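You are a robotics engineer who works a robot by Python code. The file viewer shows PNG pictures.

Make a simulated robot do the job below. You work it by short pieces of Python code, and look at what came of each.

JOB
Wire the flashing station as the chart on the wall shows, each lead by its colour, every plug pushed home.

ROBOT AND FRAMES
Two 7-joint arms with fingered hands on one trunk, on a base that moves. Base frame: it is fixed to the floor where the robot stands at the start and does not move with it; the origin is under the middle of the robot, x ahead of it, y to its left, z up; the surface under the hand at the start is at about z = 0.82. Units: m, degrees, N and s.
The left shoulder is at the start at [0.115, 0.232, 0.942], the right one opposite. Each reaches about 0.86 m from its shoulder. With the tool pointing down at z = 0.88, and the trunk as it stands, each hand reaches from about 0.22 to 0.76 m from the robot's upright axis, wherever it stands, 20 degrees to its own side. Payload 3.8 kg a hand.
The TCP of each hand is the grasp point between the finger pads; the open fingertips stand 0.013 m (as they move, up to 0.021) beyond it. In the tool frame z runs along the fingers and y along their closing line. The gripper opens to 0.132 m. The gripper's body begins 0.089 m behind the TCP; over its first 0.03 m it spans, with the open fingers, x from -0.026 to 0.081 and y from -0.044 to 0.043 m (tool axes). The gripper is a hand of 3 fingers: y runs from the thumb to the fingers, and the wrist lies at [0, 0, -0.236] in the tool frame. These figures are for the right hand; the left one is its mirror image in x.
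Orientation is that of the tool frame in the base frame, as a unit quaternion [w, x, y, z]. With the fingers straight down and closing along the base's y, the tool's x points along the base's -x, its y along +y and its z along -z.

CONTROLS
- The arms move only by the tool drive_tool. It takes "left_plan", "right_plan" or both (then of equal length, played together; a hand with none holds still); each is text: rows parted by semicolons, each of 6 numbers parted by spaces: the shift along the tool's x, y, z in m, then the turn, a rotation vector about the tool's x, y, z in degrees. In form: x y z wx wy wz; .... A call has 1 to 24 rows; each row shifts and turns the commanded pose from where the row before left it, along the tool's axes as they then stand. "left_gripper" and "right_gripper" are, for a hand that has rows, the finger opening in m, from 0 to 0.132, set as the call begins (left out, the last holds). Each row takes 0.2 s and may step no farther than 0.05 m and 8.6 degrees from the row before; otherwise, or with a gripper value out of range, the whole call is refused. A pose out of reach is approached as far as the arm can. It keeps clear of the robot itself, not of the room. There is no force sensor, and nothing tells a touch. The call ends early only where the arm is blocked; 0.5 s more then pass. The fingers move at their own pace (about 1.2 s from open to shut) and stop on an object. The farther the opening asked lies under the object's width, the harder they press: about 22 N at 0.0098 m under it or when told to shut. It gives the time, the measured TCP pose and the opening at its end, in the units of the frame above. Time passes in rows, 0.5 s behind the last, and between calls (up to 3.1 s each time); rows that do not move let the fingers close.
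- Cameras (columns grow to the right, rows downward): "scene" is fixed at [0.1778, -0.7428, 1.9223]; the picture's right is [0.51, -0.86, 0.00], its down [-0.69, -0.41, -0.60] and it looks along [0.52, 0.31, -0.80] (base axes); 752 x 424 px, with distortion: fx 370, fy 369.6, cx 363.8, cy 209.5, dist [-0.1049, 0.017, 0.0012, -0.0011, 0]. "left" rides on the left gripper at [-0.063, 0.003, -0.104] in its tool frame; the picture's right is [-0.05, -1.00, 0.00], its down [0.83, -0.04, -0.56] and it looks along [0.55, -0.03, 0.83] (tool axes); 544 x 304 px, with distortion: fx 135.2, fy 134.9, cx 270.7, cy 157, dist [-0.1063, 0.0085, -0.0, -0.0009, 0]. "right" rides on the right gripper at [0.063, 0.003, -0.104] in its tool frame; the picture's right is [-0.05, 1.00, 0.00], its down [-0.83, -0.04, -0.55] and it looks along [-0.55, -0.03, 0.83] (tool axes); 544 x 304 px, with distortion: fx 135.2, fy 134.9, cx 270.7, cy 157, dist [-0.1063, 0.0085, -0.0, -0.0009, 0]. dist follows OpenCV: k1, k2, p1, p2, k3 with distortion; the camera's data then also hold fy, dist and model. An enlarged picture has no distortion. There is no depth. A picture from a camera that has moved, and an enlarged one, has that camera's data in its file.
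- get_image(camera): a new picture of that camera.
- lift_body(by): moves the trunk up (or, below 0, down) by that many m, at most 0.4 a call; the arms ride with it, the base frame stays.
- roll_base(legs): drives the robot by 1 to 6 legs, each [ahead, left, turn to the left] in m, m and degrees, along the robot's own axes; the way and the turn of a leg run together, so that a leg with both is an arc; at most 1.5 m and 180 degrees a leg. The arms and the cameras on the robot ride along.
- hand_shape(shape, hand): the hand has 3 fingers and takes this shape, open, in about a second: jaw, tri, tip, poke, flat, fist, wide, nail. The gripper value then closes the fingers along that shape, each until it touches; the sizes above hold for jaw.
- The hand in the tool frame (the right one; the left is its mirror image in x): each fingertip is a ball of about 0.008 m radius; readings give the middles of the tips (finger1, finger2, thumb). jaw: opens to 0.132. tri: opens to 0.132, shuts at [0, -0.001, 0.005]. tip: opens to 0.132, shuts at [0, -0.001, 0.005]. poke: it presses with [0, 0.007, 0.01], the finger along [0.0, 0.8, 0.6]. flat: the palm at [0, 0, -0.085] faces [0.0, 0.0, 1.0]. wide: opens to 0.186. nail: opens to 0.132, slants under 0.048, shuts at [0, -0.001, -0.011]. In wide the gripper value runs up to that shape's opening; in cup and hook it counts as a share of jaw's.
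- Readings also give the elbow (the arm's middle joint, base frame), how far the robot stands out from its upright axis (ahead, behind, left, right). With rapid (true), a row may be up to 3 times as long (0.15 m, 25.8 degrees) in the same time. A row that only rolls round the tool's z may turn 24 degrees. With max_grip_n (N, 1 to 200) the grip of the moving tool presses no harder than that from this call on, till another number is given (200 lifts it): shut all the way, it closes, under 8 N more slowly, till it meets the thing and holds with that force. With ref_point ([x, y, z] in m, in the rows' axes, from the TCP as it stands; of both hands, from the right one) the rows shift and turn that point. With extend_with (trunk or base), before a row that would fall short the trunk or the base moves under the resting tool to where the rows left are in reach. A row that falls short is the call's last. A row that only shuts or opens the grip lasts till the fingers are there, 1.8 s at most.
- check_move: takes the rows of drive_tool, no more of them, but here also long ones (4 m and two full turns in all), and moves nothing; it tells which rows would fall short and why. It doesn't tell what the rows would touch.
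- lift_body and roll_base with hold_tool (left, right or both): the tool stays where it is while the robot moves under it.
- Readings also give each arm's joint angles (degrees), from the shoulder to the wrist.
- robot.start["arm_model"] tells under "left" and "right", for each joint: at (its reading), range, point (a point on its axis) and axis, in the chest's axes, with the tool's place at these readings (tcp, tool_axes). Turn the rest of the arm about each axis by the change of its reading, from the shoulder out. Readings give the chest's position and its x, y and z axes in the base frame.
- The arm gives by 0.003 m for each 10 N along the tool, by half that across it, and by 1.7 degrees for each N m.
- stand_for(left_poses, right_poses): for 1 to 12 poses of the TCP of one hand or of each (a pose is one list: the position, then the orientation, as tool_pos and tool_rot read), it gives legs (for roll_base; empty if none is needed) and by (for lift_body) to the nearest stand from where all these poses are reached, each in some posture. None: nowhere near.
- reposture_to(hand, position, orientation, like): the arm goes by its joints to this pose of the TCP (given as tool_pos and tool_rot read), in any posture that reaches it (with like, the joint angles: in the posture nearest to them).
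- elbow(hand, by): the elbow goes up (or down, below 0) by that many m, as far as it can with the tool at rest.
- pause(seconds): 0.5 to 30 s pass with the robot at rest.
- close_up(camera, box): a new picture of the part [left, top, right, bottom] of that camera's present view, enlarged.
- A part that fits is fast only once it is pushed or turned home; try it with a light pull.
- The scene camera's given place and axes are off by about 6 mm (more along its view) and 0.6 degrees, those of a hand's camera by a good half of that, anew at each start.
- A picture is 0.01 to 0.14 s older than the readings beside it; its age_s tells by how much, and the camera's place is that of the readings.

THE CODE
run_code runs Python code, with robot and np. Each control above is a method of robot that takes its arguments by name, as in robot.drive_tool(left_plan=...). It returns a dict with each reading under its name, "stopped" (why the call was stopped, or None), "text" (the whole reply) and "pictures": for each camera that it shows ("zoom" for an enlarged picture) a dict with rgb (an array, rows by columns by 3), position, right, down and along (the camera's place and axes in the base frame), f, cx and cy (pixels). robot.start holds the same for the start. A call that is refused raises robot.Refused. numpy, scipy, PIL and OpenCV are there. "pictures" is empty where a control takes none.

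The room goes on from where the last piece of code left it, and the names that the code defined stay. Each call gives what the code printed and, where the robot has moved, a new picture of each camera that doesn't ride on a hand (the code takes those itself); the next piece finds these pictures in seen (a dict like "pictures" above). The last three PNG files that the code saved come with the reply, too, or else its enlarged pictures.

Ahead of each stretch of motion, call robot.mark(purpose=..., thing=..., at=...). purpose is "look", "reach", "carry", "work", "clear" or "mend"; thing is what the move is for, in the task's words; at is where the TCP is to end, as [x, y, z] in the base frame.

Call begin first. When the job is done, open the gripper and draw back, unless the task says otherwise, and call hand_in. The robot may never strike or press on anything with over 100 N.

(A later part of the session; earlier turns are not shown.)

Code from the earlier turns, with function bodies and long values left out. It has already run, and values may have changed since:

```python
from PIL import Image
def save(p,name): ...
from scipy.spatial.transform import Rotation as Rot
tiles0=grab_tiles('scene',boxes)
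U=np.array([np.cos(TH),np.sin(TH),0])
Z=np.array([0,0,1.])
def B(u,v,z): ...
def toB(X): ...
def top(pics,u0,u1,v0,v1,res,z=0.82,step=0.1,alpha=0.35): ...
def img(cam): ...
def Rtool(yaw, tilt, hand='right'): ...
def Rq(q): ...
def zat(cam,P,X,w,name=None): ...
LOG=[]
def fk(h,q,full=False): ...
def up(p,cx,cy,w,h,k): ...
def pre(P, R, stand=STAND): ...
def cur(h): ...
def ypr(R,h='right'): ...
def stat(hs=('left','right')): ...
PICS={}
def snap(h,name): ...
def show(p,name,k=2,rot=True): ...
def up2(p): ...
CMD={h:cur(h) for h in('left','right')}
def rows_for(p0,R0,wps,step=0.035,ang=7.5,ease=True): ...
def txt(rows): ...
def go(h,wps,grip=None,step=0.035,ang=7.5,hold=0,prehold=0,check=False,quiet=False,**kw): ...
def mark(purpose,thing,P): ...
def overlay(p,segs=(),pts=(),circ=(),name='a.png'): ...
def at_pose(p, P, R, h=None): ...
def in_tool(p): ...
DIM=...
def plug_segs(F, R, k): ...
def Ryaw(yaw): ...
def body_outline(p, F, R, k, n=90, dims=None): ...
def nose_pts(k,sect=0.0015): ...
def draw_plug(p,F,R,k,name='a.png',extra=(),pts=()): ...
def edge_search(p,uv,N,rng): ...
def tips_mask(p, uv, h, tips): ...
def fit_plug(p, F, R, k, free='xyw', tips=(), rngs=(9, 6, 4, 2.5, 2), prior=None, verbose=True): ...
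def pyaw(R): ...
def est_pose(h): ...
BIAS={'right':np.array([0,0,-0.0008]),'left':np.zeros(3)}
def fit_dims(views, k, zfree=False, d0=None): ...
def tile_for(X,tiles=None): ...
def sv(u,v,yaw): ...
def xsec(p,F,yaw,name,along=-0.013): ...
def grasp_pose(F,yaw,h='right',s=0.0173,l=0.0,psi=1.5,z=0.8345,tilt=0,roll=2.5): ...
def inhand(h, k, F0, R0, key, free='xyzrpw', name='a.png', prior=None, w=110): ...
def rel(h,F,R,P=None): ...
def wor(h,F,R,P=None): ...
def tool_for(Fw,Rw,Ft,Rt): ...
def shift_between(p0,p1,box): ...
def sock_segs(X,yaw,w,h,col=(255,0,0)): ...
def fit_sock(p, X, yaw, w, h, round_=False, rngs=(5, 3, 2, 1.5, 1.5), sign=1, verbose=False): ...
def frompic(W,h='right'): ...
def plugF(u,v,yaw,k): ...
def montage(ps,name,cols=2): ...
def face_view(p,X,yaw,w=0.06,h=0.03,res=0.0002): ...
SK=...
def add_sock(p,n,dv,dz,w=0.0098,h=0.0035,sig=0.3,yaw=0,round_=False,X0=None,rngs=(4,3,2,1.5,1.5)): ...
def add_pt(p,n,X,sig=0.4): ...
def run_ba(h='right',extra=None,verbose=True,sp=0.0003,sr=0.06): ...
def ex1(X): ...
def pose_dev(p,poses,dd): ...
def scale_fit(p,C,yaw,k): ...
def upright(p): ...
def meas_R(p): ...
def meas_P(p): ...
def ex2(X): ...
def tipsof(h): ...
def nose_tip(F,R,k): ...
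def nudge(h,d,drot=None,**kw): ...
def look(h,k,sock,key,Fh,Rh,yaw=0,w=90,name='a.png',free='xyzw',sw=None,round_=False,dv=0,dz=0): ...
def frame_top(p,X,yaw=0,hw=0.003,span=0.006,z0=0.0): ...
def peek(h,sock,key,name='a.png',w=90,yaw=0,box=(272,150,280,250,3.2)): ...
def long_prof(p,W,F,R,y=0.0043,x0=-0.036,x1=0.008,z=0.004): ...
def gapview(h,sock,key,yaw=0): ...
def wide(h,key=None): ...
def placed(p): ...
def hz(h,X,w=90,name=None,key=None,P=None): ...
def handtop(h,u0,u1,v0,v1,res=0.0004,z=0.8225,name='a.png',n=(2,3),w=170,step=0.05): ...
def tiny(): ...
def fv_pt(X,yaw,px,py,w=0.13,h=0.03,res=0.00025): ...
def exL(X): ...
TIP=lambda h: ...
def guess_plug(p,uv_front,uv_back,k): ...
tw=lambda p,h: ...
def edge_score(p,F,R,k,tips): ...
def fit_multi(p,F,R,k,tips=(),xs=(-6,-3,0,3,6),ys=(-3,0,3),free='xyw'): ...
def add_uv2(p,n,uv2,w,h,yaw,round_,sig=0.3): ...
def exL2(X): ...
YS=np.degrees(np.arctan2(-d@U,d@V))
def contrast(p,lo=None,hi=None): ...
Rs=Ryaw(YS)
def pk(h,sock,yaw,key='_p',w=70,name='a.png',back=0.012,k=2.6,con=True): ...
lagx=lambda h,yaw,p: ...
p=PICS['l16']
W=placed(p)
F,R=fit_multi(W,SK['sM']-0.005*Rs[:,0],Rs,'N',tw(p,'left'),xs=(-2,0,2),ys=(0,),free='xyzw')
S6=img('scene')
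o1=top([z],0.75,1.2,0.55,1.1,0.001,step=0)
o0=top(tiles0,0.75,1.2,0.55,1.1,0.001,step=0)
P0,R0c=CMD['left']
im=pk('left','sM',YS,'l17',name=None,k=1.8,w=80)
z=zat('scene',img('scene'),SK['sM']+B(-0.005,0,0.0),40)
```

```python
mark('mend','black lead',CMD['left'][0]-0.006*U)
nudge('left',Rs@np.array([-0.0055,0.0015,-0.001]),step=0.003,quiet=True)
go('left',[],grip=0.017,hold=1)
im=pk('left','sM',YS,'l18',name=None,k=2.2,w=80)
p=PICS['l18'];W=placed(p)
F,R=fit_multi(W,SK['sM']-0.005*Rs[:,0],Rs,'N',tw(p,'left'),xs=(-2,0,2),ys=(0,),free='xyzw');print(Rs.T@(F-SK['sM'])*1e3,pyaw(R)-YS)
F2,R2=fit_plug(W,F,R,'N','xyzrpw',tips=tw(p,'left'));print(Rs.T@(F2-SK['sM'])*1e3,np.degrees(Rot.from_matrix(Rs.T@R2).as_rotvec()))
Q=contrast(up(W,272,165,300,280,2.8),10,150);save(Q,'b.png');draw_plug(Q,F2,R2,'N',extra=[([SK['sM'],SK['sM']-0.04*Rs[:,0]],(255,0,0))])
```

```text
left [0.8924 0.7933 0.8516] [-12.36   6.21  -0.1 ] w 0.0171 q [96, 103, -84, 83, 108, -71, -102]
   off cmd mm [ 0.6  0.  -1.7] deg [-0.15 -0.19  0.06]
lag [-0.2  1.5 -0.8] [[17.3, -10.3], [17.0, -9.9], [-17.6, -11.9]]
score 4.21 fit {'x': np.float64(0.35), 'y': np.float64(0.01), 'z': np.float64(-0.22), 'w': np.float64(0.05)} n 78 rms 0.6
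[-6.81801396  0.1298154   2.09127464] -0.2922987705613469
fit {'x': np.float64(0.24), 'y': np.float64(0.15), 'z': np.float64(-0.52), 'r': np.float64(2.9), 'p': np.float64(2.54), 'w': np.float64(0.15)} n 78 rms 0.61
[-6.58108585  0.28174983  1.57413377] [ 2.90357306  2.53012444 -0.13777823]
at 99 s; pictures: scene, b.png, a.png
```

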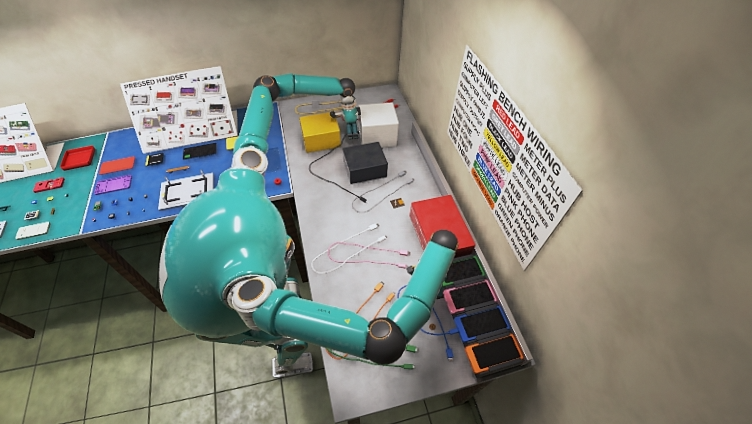

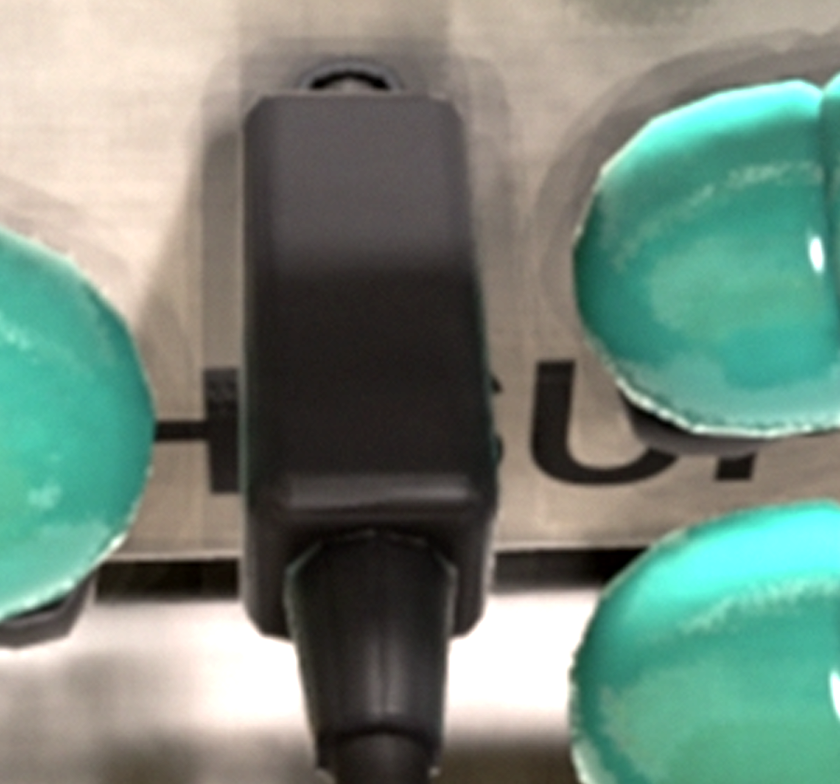

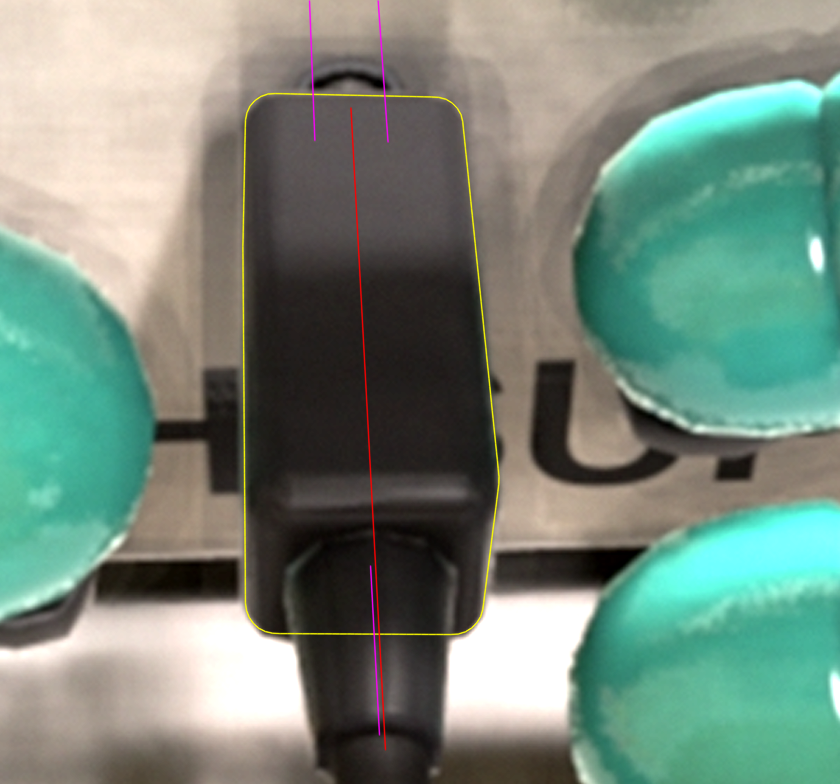

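```python
def hand_spheres(h,w):
    sg=-1 if h=='right' else 1;out=[];yb=w/2+0.008
    for x,s in((sg*0.012,1),(-sg*0.012,1),(0,-1)):
        ex=0.002 if s<0 else 0
        ch=[((yb,-0.011),0.008),((yb+0.0205+ex/2,-0.0195),0.0097),((0.0515+0.75*(yb-0.016)+ex,-0.049),0.012),((0.037,-0.092),0.0135)]
        for (a,ra),(b_,rb) in zip(ch[:-1],ch[1:]):
            for t in np.linspace(0,1,6): out.append((x,s*(a[0]+(b_[0]-a[0])*t),a[1]+(b_[1]-a[1])*t,ra+(rb-ra)*t))
    for y in(-0.03,0,0.03):
        for x in(-0.013,0.013):
            for z in(-0.102,-0.12,-0.14):out.append((x,y,z,0.014))
    for y in(-0.015,0.015):
        for x in(0.055,0.074):out.append((-sg*x,y+0.003,-0.096,0.007))
    return np.array(out)
BOX={'supply':(B(0.9169,0.7904,0),-6.7,0.15,0.141,0.9465),'meter':(B(0.677,0.830,0),0,0.15,0.13,0.9115),'computer':(B(0.820,0.607,0),0.3,0.15,0.131,0.900),
     'hub':(B(0.9966,0.232,0),0,0.15,0.215,0.899),'phones':(B(0.9966,-0.069,0),0,0.15,0.38,0.868),'rail':(B(1.15,0.3,0),0,0.1,1.0,0.88),'wallL':(B(0,1.27,0),0,1.3,0.2,2.0)}
def clear(h,P,R,w,extra=None,verbose=True):
    s=hand_spheres(h,w);X=P+s[:,:3]@R.T;res={}
    for n,(c,yaw,dep,wid,top_) in {**BOX,**(extra or {})}.items():
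        q=(X-c)@Ryaw(yaw);d=np.stack([np.maximum(-q[:,0],q[:,0]-dep),np.abs(q[:,1])-wid/2,X[:,2]-top_],1)
        sd=np.linalg.norm(np.maximum(d,0),axis=1)+np.minimum(d.max(1),0)-s[:,3];i=sd.argmin()
        if sd[i]<0.02:res[n]=(round(sd[i]*1e3,1),(s[i,:3]*1e3).round(0).tolist())
    if verbose:print(res)
    return res
def grip_pose(h,F,R,k,s_mid,psi,tilt,dz=0.0,roll=0.0):
    # s_mid: how far behind the body's front the middle between thumb and leading finger lies
    sg=1 if h=='right' else -1;yaw=pyaw(R)
    Rt=Rtool(yaw+sg*psi,0,h);Rt=Rot.from_rotvec(-R[:,1]*np.radians(tilt)).as_matrix()@Rt
    Rt=Rot.from_rotvec(R[:,0]*np.radians(roll)).as_matrix()@Rt
    m=np.array([-sg*0.006,-0.0007,-0.0115]);return F-s_mid*R[:,0]+dz*Z-Rt@m,Rt
for psi,tilt in[(6,6),(16,10),(21,12),(25,15)]:
    P,R_=grip_pose('left',SK['sM']-0.0005*Rs[:,0],Rs,'N',0.020,psi,tilt);print(psi,tilt,ypr(R_,'left').round(1),end=' ');clear('left',P,R_,0.006)
    P,R_=grip_pose('left',SK['sM']-0.0055*Rs[:,0],Rs,'N',0.020,psi,tilt);print('    open',end=' ');clear('left',P,R_,0.017)
tiny()
```

```text
6 6 [-12.8   6.    0.6] {'supply': (np.float64(6.7), [13.0, -30.0, -102.0]), 'meter': (np.float64(18.1), [-74.0, 18.0, -96.0])}
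    open {'supply': (np.float64(11.5), [13.0, -30.0, -102.0]), 'meter': (np.float64(18.1), [-74.0, 18.0, -96.0])}
16 10 [-22.6   9.6   2.7] {'supply': (np.float64(7.2), [0.0, -50.0, -49.0]), 'meter': (np.float64(11.5), [-74.0, 18.0, -96.0])}
    open {'supply': (np.float64(11.1), [0.0, -54.0, -49.0]), 'meter': (np.float64(9.0), [-12.0, 43.0, -75.0])}
21 12 [-27.5  11.3   4.3] {'supply': (np.float64(4.4), [0.0, -50.0, -49.0]), 'meter': (np.float64(8.3), [-74.0, 18.0, -96.0])}
    open {'supply': (np.float64(8.0), [0.0, -54.0, -49.0]), 'meter': (np.float64(3.7), [-12.0, 43.0, -75.0])}
25 15 [-31.1  13.7   6.3] {'supply': (np.float64(3.3), [0.0, -50.0, -49.0]), 'meter': (np.float64(3.4), [-74.0, 18.0, -96.0])}
    open {'supply': (np.float64(6.6), [0.0, -54.0, -49.0]), 'meter': (np.float64(-1.6), [-12.0, 43.0, -75.0])}
at 99 s; pictures: a.png
```

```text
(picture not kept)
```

```python
Fn=SK['sM']-0.0052*Rs[:,0]+0.0005*Z
P,R_=grip_pose('left',Fn,Rs,'N',0.020,20,10);clear('left',P,R_,0.017)
go('left',[(P-BIAS['left'],R_)],step=0.004,ang=5)
go('left',[],grip=0.0,hold=1,max_grip_n=20)
ims=[pk('left','sM',YS,'l19',name=None,k=1.8,w=90,back=0.016)]
mark('work','black lead',P+0.005*Rs[:,0])
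nudge('left',Rs@np.array([0.0065,0,0]),step=0.0022)
ims.append(pk('left','sM',YS,'l20',name=None,k=1.8,w=90,back=0.016));print(lagx('left',YS,PICS['l20']))
montage(ims,'a.png')
```

```text
{'supply': (np.float64(7.2), [0.0, -54.0, -49.0]), 'meter': (np.float64(6.6), [-12.0, 46.0, -66.0])}
left [0.8884 0.7949 0.8501] [-26.26   9.28   3.45] w 0.017 q [94, 107, -83, 88, 107, -65, -115]
   off cmd mm [ 1.1 -0.7 -0.6] deg [0.1  0.11 0.35]
left [0.888  0.7945 0.8498] [-26.75   9.18   3.42] w 0.0043 q [94, 107, -83, 88, 107, -65, -115]
   off cmd mm [ 0.7 -1.  -0.9] deg [ 0.13  0.21 -0.13]
lag [-0.2  0.6  0. ] [[8.8, -10.9], [7.5, -10.7], [-12.5, -12.0]]
left [0.8896 0.7954 0.8495] [-26.53   8.99   3.27] w 0.004 q [94, 106, -83, 87, 107, -65, -115]
   off cmd mm [-4.1  0.7 -1.2] deg [0.07 0.45 0.09]
lag [-5.6 -0.5 -1.7] [[8.8, -10.9], [7.5, -10.7], [-11.1, -13.6]]
0.005362487059531345
at 102 s; pictures: scene, a.png
```

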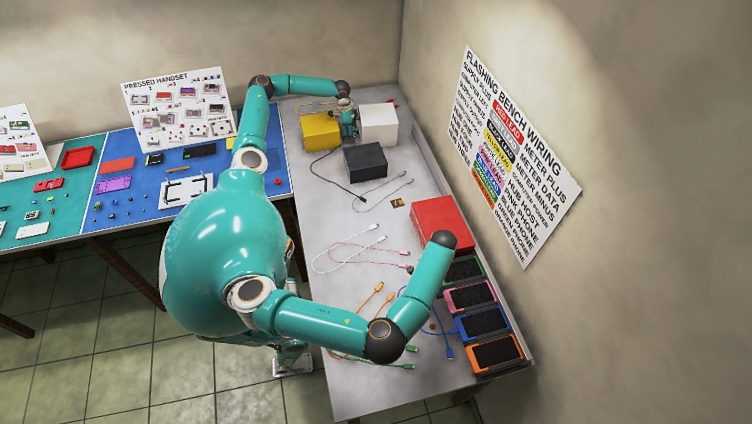

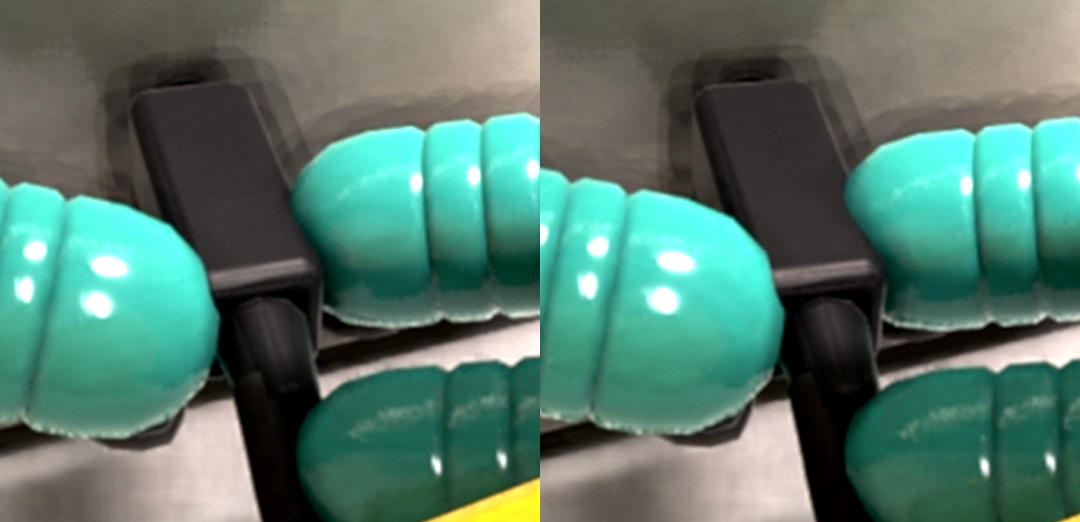

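```python
def sgap(X,k=2.2):
    z=zat('scene',img('scene'),X,40);return contrast(up(z,376,210,160,130,k*1.5))
Xg=SK['sM']+B(0.006,0,0.0)
ims=[sgap(Xg)]
nudge('left',np.array([0,0,-0.002]),step=0.001)
ims.append(sgap(Xg));im=pk('left','sM',YS,'l21',name=None,k=1.5,w=90,back=0.016);print(lagx('left',YS,PICS['l21']))
montage(ims+[im],'a.png',3)
```

```text
left [0.8894 0.7965 0.8475] [-26.59   9.18   3.41] w 0.0041 q [94, 106, -83, 87, 107, -64, -115]
   off cmd mm [-4.3  1.7 -1.2] deg [0.11 0.21 0.02]
lag [-5.6 -0.9 -0.8] [[8.8, -10.9], [7.5, -10.7], [-11.5, -13.7]]
0.005572992365485555
at 104 s; pictures: scene, a.png
```

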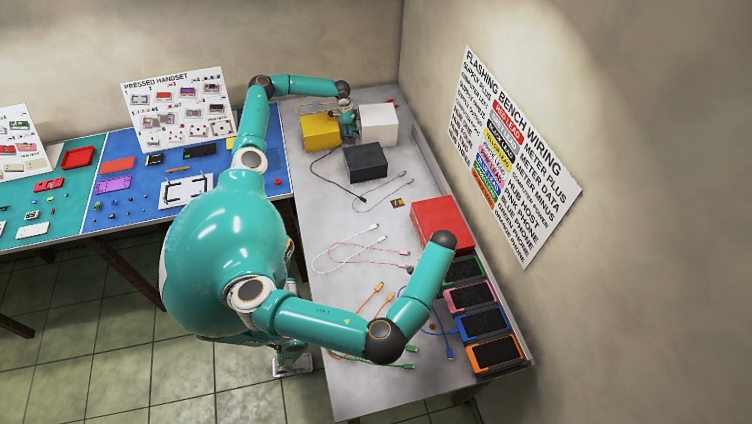

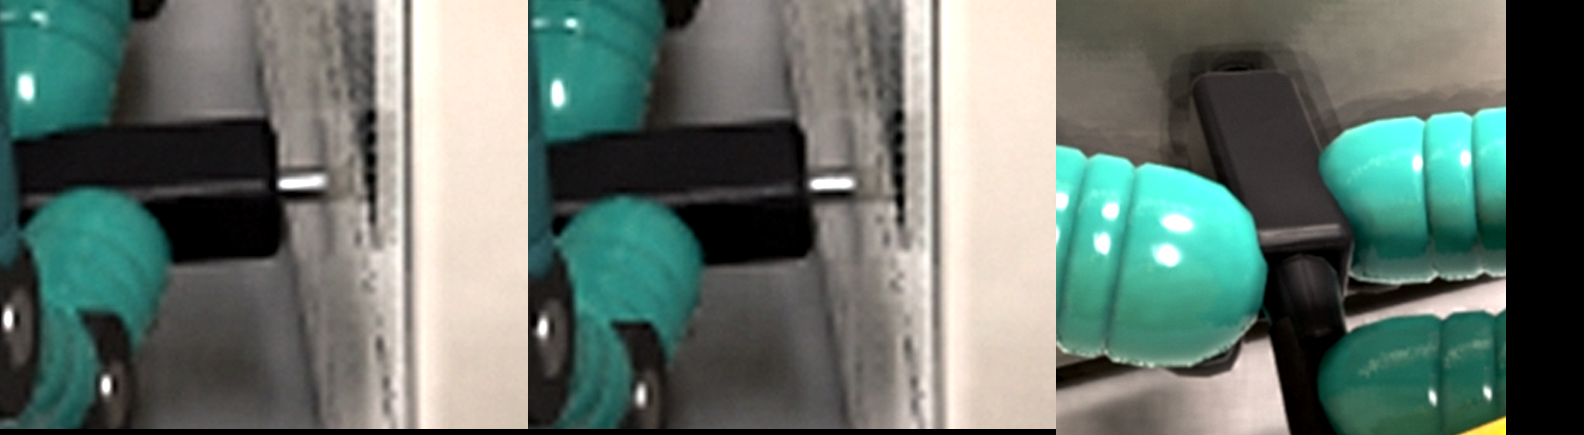

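```python
nudge('left',Rs@np.array([0.0025,0,0.0007]),step=0.0013,max_grip_n=200)
ims=[sgap(Xg)];im=pk('left','sM',YS,'l22',name=None,k=1.5,w=90,back=0.016);print(lagx('left',YS,PICS['l22']))
montage(ims+[im],'a.png',3)
```

```text
left [0.8897 0.7968 0.8478] [-26.52   9.02   3.43] w 0.0034 q [94, 106, -83, 87, 107, -65, -115]
   off cmd mm [-6.5  2.3 -1.6] deg [0.2  0.35 0.1 ]
lag [-7.8  1.  -0.8] [[8.8, -10.9], [7.5, -10.7], [-10.5, -14.0]]
0.007783281964647571
at 105 s; pictures: scene, a.png
```

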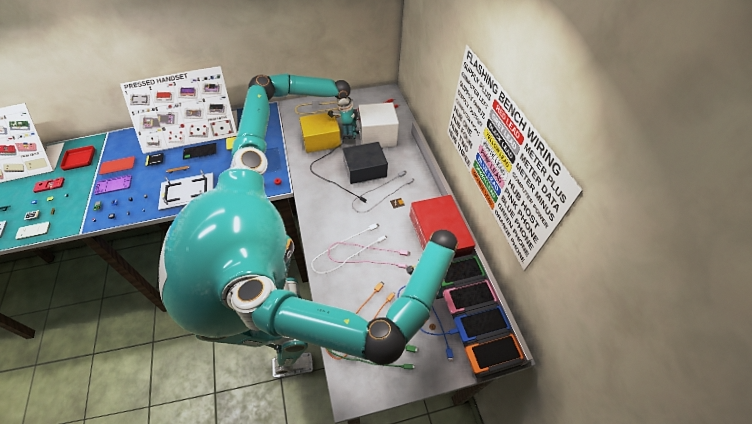

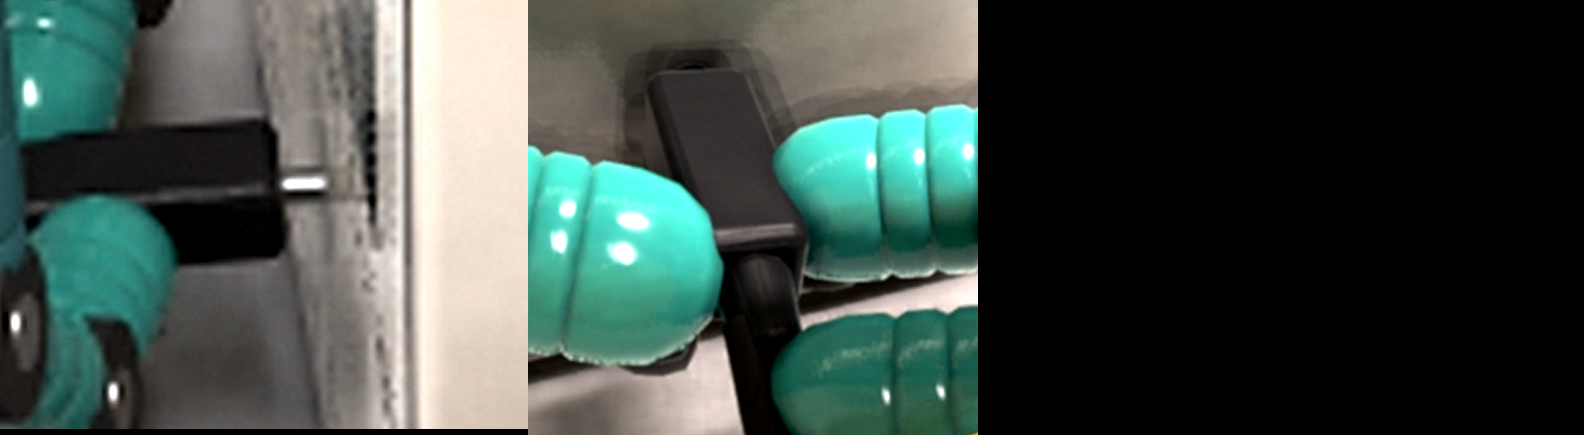

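```python
def about(P,R,X,axis,deg):
    Q=Rot.from_rotvec(axis*np.radians(deg)).as_matrix();return X+Q@(P-X),Q@R
P0,R0c=CMD['left'];Xa=SK['sM']-0.02*Rs[:,0]
wps=[about(P0+Rs[:,0]*dx,R0c,Xa,Rs[:,0],dg) for dx,dg in[(0.0004,-7),(0.0008,5),(0.001,0)]]
for P,R_ in wps: clear('left',P-0.007*Rs[:,0],R_,0.004)
go('left',wps,ang=4)
ims=[sgap(Xg)];im=pk('left','sM',YS,'l23',name=None,k=1.5,w=90,back=0.016);print(lagx('left',YS,PICS['l23']))
montage(ims+[im],'a.png',3)
```

```text
{'supply': (np.float64(7.5), [0.0, -49.0, -49.0]), 'meter': (np.float64(8.9), [-74.0, -12.0, -96.0])}
{'supply': (np.float64(7.1), [0.0, -49.0, -49.0]), 'meter': (np.float64(8.6), [-12.0, 41.0, -75.0])}
{'supply': (np.float64(6.9), [0.0, -49.0, -49.0]), 'meter': (np.float64(9.5), [-12.0, 43.0, -66.0])}
left [0.89   0.7962 0.8471] [-26.16   9.06   3.56] w 0.0032 q [93, 106, -82, 87, 107, -65, -115]
   off cmd mm [-7.2  1.9 -2.3] deg [0.3  0.25 0.46]
lag [-7.1  1.2 -1.3] [[10.0, -10.3], [9.2, -10.9], [-10.5, -14.0]]
0.0077396189440869225
at 106 s; pictures: scene, a.png
```

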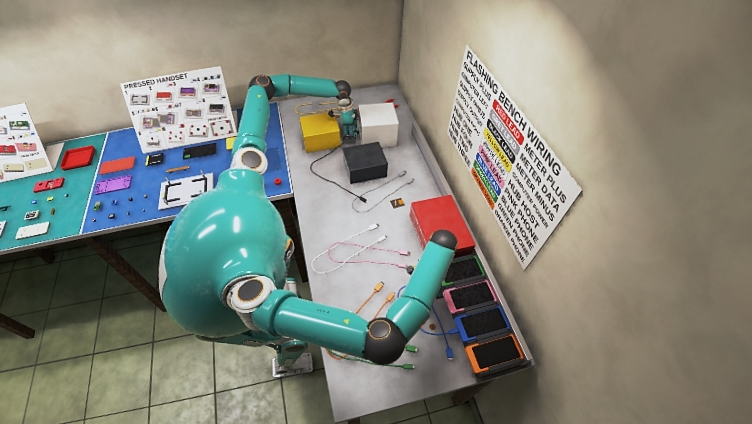

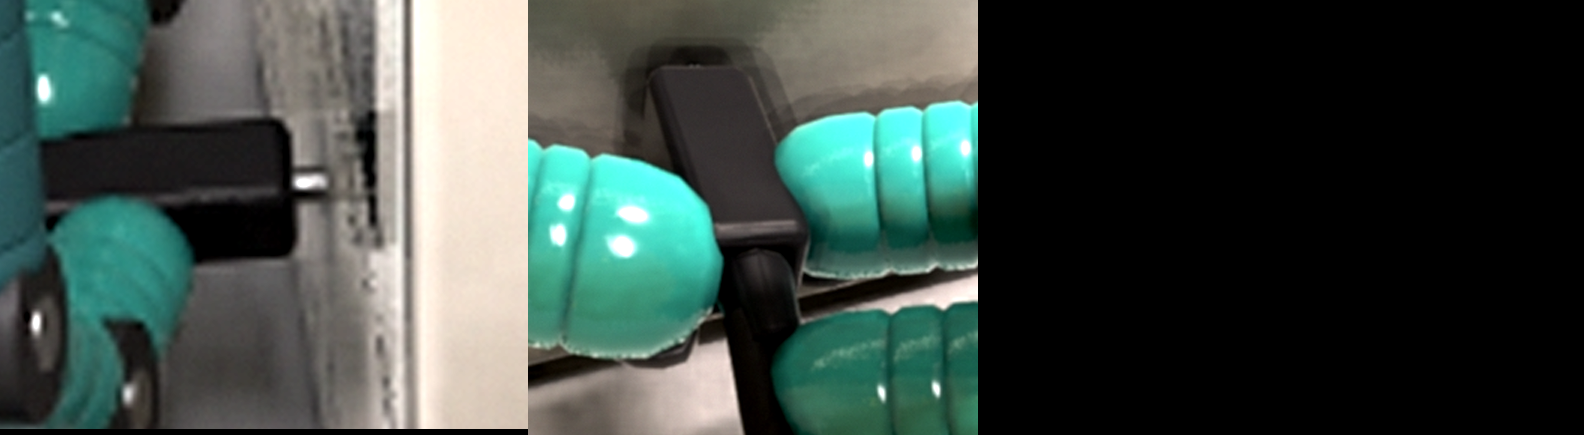

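```python
def twist(h,X,Rs,adv,amp=(-8,7),n=1,ang=5):
    P0,R0c=CMD[h];seq=list(amp)*n+[0];wps=[about(P0+Rs[:,0]*adv*(i+1)/len(seq),R0c,X,Rs[:,0],dg) for i,dg in enumerate(seq)]
    return go(h,wps,ang=ang)
twist('left',Xa,Rs,0.0032,n=2,ang=7.6)
ims=[sgap(Xg)];im=pk('left','sM',YS,'l24',name=None,k=1.5,w=90,back=0.016);print(lagx('left',YS,PICS['l24']))
montage(ims+[im],'a.png',3)
```

```text
left [0.8939 0.7955 0.8482] [-26.17   9.35   3.35] w 0.0034 q [91, 105, -79, 86, 107, -65, -115]
   off cmd mm [-6.5  1.5 -1.2] deg [-0.02  0.09  0.43]
lag [-7.5  0.2 -1.5] [[10.0, -10.3], [7.6, -9.5], [-10.5, -14.0]]
0.007571984101323913
at 108 s; pictures: scene, a.png
```

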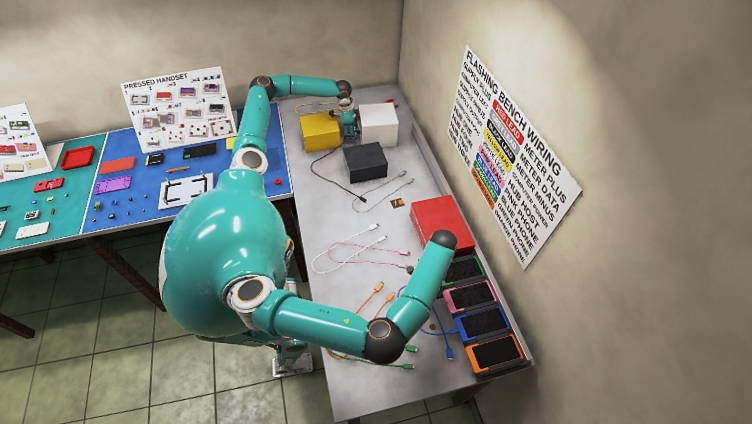

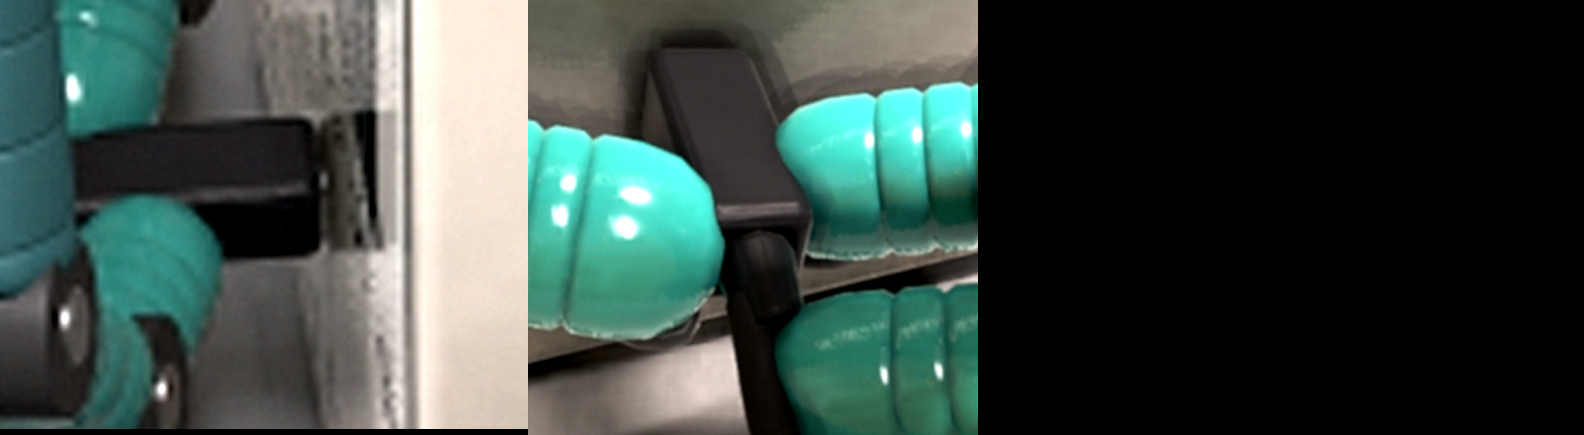

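```python
twist('left',Xa,Rs,0.001,n=1,ang=7.6)
ims=[ims[0],sgap(Xg)];im=pk('left','sM',YS,'l25',name=None,k=1.5,w=90,back=0.016);print(lagx('left',YS,PICS['l25']))
montage(ims,'a.png',2)
```

```text
left [0.8943 0.7956 0.8478] [-26.57   9.14   3.66] w 0.0035 q [90, 105, -78, 86, 107, -65, -115]
   off cmd mm [-7.1  1.8 -1.6] deg [0.36 0.14 0.05]
lag [-8.1  0.4 -1.9] [[10.0, -10.3], [7.6, -9.5], [-10.5, -14.0]]
0.008181174885910832
at 110 s; pictures: scene, a.png
```

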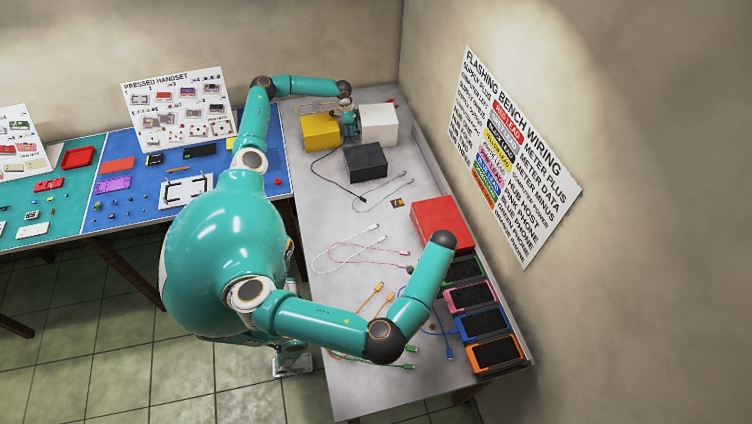

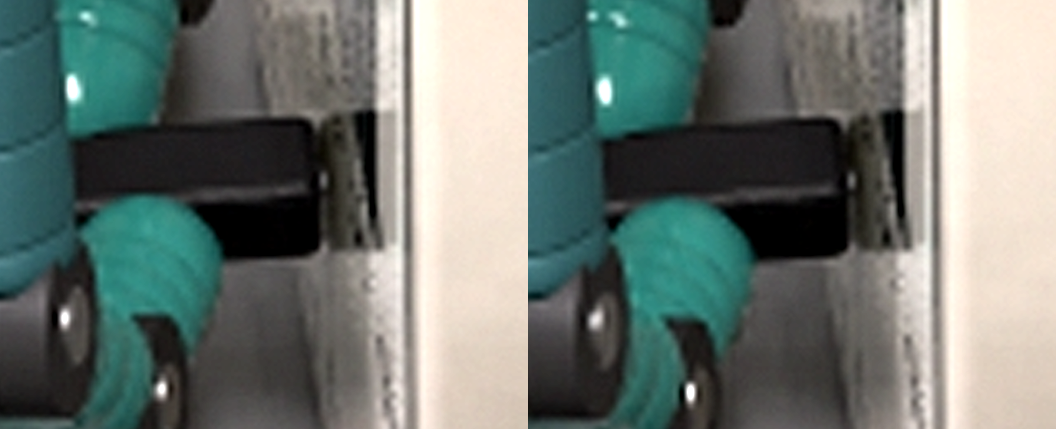

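```python
nudge('left',Rs@np.array([-0.0096,0.0005,-0.0008]),step=0.0035)
im0=sgap(Xg);pk('left','sM',YS,'l26',name=None)
S7=img('scene');zs=[zat('scene',S7,B(u,v,0.82),110) for u,v in[(0.85,0.48),(0.72,0.62),(1.0,0.5)]]
Image.fromarray(top([S7]+zs,0.58,1.12,0.3,0.9,0.0006,step=0.05,alpha=0.25)).save('b.png')
mark('clear','black lead',B(0.87,0.76,0.94))
go('left',[],grip=0.016,hold=1,quiet=True)
P0,R0c=CMD['left']
go('left',[(P0+B(0.0,0,0.03),R0c),(B(0.875,0.765,0.94),Rtool(-15,3,'left'))],step=0.025,grip=0.021)
montage([im0,sgap(Xg)],'a.png')
```

```text
left [0.8934 0.7953 0.848 ] [-26.55   9.71   3.65] w 0.0033 q [89, 106, -78, 87, 107, -64, -116]
   off cmd mm [ 1.5 -0.2 -0.6] deg [ 0.09 -0.37  0.03]
lag [-0.1 -0.2  0.6] [[10.0, -10.3], [7.6, -9.5], [-10.5, -14.0]]
left [0.8763 0.763  0.9363] [-14.91   2.77   0.02] w 0.0194 q [97, 105, -69, 87, 105, -88, -97]
   off cmd mm [ 1.3 -2.  -3.7] deg [0.08 0.21 0.09]
at 113 s; pictures: scene, b.png, a.png
```

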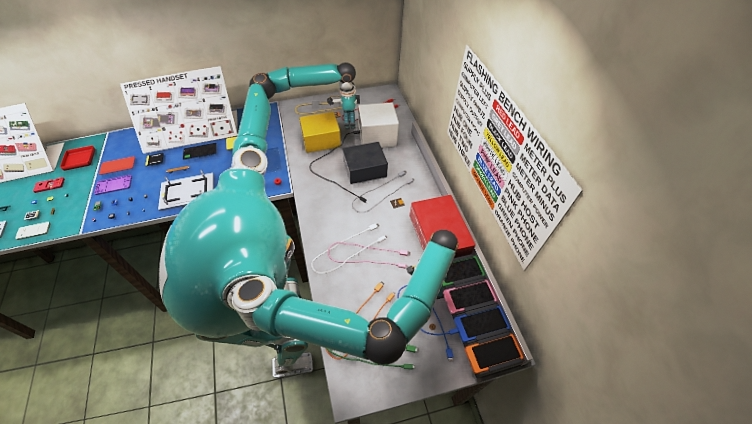

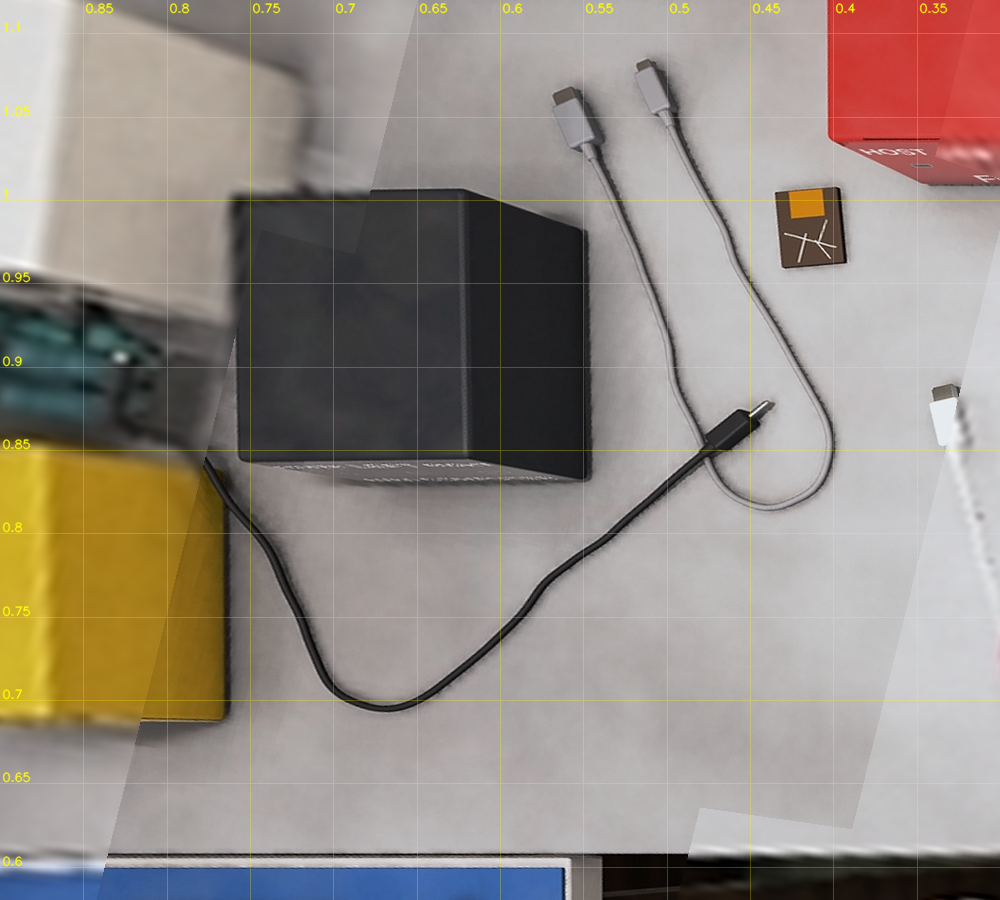

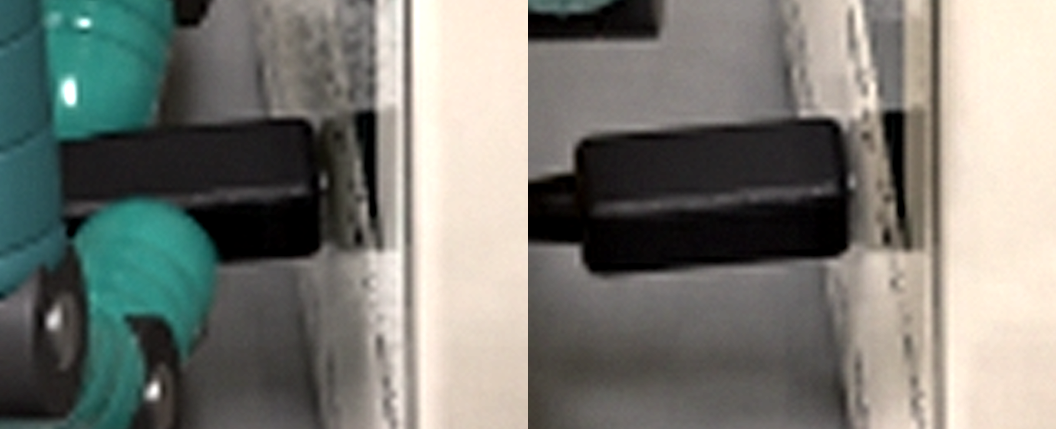

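```python
DIM['N'].update(l=0.0145)
Fg=plugF(0.853,0.459,-51,'N')
Pg,Rg=grasp_pose(Fg,-51,'left',s=0.014,psi=0,z=0.8185,roll=0)
mark('reach','black lead',Pg)
go('left',[(B(0.85,0.62,0.945),Rtool(-32,0,'left')),(Pg+B(-0.004,0.03,0.085),Rtool(-47,0,'left')),(Pg+0.028*Z,Rg)],grip=0.02,step=0.035)
a=hz('left',Fg-0.013*Ryaw(-51)[:,0],150,None,'l27');W=placed(a)
F,R=fit_multi(W,Fg,Ryaw(-51),'N',tw(a,'left'));print(toB(F),pyaw(R))
draw_plug(up2(W),F,R,'N')
```

```text
left [0.8549 0.458  0.8435] [-5.082e+01 -1.000e-02  1.600e-01] w 0.0194 q [101, 77, -72, 118, 93, -84, -76]
   off cmd mm [ 2.5 -1.7 -3. ] deg [ 0.11 -0.12  0.18]
score 4.74 fit {'x': np.float64(-0.02), 'y': np.float64(0.01), 'w': np.float64(0.03)} n 79 rms 0.35
[0.85881287 0.44444632 0.8256    ] -50.161404823886265
at 116 s; pictures: scene, a.png
```

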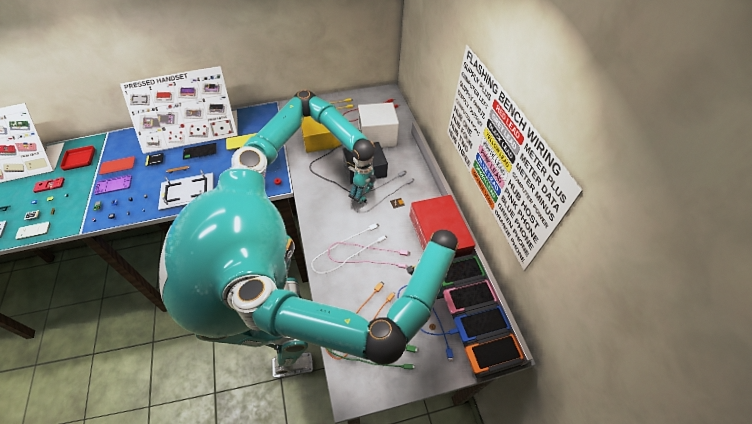

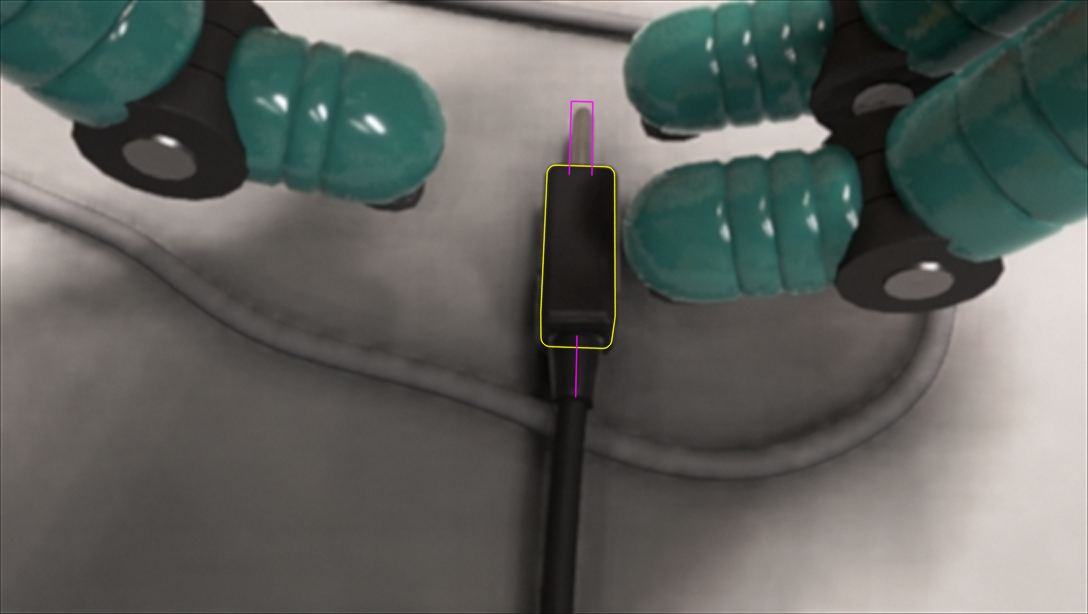

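```python
import inspect
print(stat() if callable(stat) else '')
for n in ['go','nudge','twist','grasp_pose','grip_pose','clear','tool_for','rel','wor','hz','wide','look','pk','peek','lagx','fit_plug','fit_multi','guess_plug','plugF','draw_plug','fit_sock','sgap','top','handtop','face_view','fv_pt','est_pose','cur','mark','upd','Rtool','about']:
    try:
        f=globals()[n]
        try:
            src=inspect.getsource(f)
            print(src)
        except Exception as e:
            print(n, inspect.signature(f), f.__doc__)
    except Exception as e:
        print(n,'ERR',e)
```

```text
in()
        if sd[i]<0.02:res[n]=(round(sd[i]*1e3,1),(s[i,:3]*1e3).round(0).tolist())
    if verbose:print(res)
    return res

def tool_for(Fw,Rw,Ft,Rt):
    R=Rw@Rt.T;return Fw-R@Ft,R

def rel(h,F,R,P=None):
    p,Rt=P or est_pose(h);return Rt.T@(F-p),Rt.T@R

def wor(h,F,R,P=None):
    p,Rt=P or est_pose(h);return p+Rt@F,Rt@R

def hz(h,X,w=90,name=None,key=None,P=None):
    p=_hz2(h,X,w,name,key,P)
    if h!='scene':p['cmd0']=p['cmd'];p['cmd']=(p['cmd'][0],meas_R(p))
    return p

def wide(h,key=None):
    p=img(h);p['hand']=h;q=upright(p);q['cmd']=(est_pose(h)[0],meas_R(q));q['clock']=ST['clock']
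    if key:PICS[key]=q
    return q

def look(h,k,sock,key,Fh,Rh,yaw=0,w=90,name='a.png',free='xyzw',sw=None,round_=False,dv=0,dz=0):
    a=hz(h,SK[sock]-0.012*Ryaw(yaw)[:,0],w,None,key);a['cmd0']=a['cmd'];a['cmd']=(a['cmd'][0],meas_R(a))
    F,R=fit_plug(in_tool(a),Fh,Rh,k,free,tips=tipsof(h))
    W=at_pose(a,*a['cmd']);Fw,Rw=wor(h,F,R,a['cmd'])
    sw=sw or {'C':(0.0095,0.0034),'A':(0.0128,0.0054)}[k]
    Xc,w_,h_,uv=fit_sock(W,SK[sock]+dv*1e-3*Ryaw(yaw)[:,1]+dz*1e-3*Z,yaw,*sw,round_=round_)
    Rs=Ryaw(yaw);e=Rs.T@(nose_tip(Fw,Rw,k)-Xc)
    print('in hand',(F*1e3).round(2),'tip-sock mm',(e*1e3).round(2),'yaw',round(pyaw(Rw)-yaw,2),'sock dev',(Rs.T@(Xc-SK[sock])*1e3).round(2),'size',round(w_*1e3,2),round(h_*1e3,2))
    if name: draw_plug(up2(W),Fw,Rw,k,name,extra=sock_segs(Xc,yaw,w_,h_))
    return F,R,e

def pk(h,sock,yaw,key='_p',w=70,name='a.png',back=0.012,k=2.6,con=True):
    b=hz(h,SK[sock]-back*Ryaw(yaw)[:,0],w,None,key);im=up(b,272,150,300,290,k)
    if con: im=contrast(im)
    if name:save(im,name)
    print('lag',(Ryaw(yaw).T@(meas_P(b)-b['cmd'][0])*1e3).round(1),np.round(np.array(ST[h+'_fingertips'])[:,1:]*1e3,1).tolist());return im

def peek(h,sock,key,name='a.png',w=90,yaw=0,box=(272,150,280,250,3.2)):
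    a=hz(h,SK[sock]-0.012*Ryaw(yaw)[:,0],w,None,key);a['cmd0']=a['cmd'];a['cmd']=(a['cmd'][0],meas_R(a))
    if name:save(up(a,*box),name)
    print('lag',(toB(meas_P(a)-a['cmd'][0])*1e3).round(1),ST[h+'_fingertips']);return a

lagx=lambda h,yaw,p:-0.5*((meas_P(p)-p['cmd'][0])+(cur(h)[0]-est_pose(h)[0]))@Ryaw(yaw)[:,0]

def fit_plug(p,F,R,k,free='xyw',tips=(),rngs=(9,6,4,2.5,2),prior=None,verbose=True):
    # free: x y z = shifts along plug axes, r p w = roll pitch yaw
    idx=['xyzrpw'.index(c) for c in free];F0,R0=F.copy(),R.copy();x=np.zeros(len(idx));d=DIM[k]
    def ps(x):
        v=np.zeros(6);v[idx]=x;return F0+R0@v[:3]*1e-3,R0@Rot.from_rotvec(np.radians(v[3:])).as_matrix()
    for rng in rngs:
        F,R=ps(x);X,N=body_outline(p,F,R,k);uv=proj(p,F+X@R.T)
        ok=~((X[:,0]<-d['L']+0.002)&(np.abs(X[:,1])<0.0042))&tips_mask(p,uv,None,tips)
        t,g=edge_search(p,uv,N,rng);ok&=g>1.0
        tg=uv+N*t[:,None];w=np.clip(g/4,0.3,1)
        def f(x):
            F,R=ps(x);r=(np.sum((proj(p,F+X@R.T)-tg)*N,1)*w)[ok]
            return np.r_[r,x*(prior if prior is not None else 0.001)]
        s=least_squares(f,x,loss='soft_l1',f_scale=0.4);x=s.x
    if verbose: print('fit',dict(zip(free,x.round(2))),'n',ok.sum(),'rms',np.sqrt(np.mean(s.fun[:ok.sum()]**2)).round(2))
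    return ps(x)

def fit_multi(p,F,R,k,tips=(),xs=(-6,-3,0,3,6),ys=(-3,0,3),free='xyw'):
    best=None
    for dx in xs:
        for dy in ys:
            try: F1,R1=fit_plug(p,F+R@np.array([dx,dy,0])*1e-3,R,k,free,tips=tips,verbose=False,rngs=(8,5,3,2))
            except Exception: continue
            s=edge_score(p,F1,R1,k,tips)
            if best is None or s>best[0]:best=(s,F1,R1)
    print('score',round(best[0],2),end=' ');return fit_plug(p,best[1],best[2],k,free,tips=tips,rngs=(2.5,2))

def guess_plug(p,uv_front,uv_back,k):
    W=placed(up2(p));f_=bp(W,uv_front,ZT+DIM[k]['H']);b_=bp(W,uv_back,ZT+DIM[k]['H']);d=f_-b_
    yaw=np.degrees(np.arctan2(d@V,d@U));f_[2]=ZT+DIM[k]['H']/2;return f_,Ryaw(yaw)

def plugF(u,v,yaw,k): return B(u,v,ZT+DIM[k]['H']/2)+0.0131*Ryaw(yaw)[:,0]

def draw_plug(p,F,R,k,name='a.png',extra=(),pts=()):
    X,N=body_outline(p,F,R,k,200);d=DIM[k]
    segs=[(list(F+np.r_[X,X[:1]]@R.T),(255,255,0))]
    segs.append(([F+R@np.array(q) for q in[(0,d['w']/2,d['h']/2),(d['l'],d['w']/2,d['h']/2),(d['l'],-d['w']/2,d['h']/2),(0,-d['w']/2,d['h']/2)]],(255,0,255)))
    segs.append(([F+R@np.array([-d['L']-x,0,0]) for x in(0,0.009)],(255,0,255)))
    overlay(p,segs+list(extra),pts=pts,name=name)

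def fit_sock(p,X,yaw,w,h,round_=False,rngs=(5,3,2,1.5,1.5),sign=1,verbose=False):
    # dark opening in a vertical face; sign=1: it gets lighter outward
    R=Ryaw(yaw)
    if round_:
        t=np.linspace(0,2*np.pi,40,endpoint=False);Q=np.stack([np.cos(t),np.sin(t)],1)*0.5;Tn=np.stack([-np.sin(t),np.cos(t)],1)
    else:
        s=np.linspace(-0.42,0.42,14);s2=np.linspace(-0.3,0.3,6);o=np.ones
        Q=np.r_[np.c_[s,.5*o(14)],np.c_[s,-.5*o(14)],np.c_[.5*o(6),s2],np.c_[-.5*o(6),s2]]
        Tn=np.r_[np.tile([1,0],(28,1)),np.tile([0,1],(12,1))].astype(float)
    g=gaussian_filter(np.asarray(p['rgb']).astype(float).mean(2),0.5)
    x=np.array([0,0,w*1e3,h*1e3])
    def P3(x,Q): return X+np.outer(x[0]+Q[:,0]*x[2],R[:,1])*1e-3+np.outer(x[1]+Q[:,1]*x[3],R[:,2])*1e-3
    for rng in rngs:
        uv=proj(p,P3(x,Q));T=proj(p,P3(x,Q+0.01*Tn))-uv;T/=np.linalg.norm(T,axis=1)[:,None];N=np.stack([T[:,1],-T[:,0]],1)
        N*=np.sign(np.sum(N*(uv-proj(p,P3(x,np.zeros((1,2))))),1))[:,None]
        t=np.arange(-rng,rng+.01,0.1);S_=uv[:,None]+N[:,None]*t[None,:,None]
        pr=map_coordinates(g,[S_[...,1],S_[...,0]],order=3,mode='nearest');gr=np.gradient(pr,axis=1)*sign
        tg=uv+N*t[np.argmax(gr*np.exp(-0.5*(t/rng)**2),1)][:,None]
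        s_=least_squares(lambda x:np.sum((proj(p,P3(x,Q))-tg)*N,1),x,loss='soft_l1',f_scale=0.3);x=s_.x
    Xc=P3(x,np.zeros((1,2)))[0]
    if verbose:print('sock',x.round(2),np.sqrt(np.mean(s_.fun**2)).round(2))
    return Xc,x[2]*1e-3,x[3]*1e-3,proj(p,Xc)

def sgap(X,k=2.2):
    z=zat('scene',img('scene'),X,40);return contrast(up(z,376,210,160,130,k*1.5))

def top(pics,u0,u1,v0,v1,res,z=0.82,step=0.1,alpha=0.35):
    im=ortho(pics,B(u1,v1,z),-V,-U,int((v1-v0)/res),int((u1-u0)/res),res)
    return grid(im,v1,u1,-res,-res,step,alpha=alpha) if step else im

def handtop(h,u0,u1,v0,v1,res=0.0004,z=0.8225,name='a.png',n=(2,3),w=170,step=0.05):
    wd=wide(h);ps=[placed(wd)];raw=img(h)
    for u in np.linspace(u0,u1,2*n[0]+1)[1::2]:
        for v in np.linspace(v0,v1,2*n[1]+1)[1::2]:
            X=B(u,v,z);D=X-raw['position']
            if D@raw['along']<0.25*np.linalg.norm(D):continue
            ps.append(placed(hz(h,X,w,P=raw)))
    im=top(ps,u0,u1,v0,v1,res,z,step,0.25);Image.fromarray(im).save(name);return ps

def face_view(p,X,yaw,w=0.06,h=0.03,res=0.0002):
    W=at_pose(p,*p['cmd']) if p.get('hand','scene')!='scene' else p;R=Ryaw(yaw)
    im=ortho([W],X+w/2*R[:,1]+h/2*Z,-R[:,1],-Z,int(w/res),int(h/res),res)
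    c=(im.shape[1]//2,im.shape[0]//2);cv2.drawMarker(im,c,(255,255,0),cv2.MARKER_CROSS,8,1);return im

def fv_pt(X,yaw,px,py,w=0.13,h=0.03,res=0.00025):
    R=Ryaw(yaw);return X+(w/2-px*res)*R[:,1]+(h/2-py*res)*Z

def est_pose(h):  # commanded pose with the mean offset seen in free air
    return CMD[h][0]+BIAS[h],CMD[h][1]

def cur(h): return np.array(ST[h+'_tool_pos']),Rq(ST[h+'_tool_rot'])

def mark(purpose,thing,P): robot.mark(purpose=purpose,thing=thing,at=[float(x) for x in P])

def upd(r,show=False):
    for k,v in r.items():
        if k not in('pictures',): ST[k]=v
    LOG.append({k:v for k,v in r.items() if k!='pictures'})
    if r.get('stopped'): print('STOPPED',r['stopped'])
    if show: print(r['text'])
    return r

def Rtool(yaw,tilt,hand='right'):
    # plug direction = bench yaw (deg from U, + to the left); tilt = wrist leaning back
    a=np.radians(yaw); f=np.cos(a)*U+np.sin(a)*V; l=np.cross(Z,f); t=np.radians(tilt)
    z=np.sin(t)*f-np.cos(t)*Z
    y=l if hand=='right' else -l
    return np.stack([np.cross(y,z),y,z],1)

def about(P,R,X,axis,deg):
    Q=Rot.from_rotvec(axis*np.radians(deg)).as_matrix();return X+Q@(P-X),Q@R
at 116 s; pictures: none, as the robot has not moved
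```

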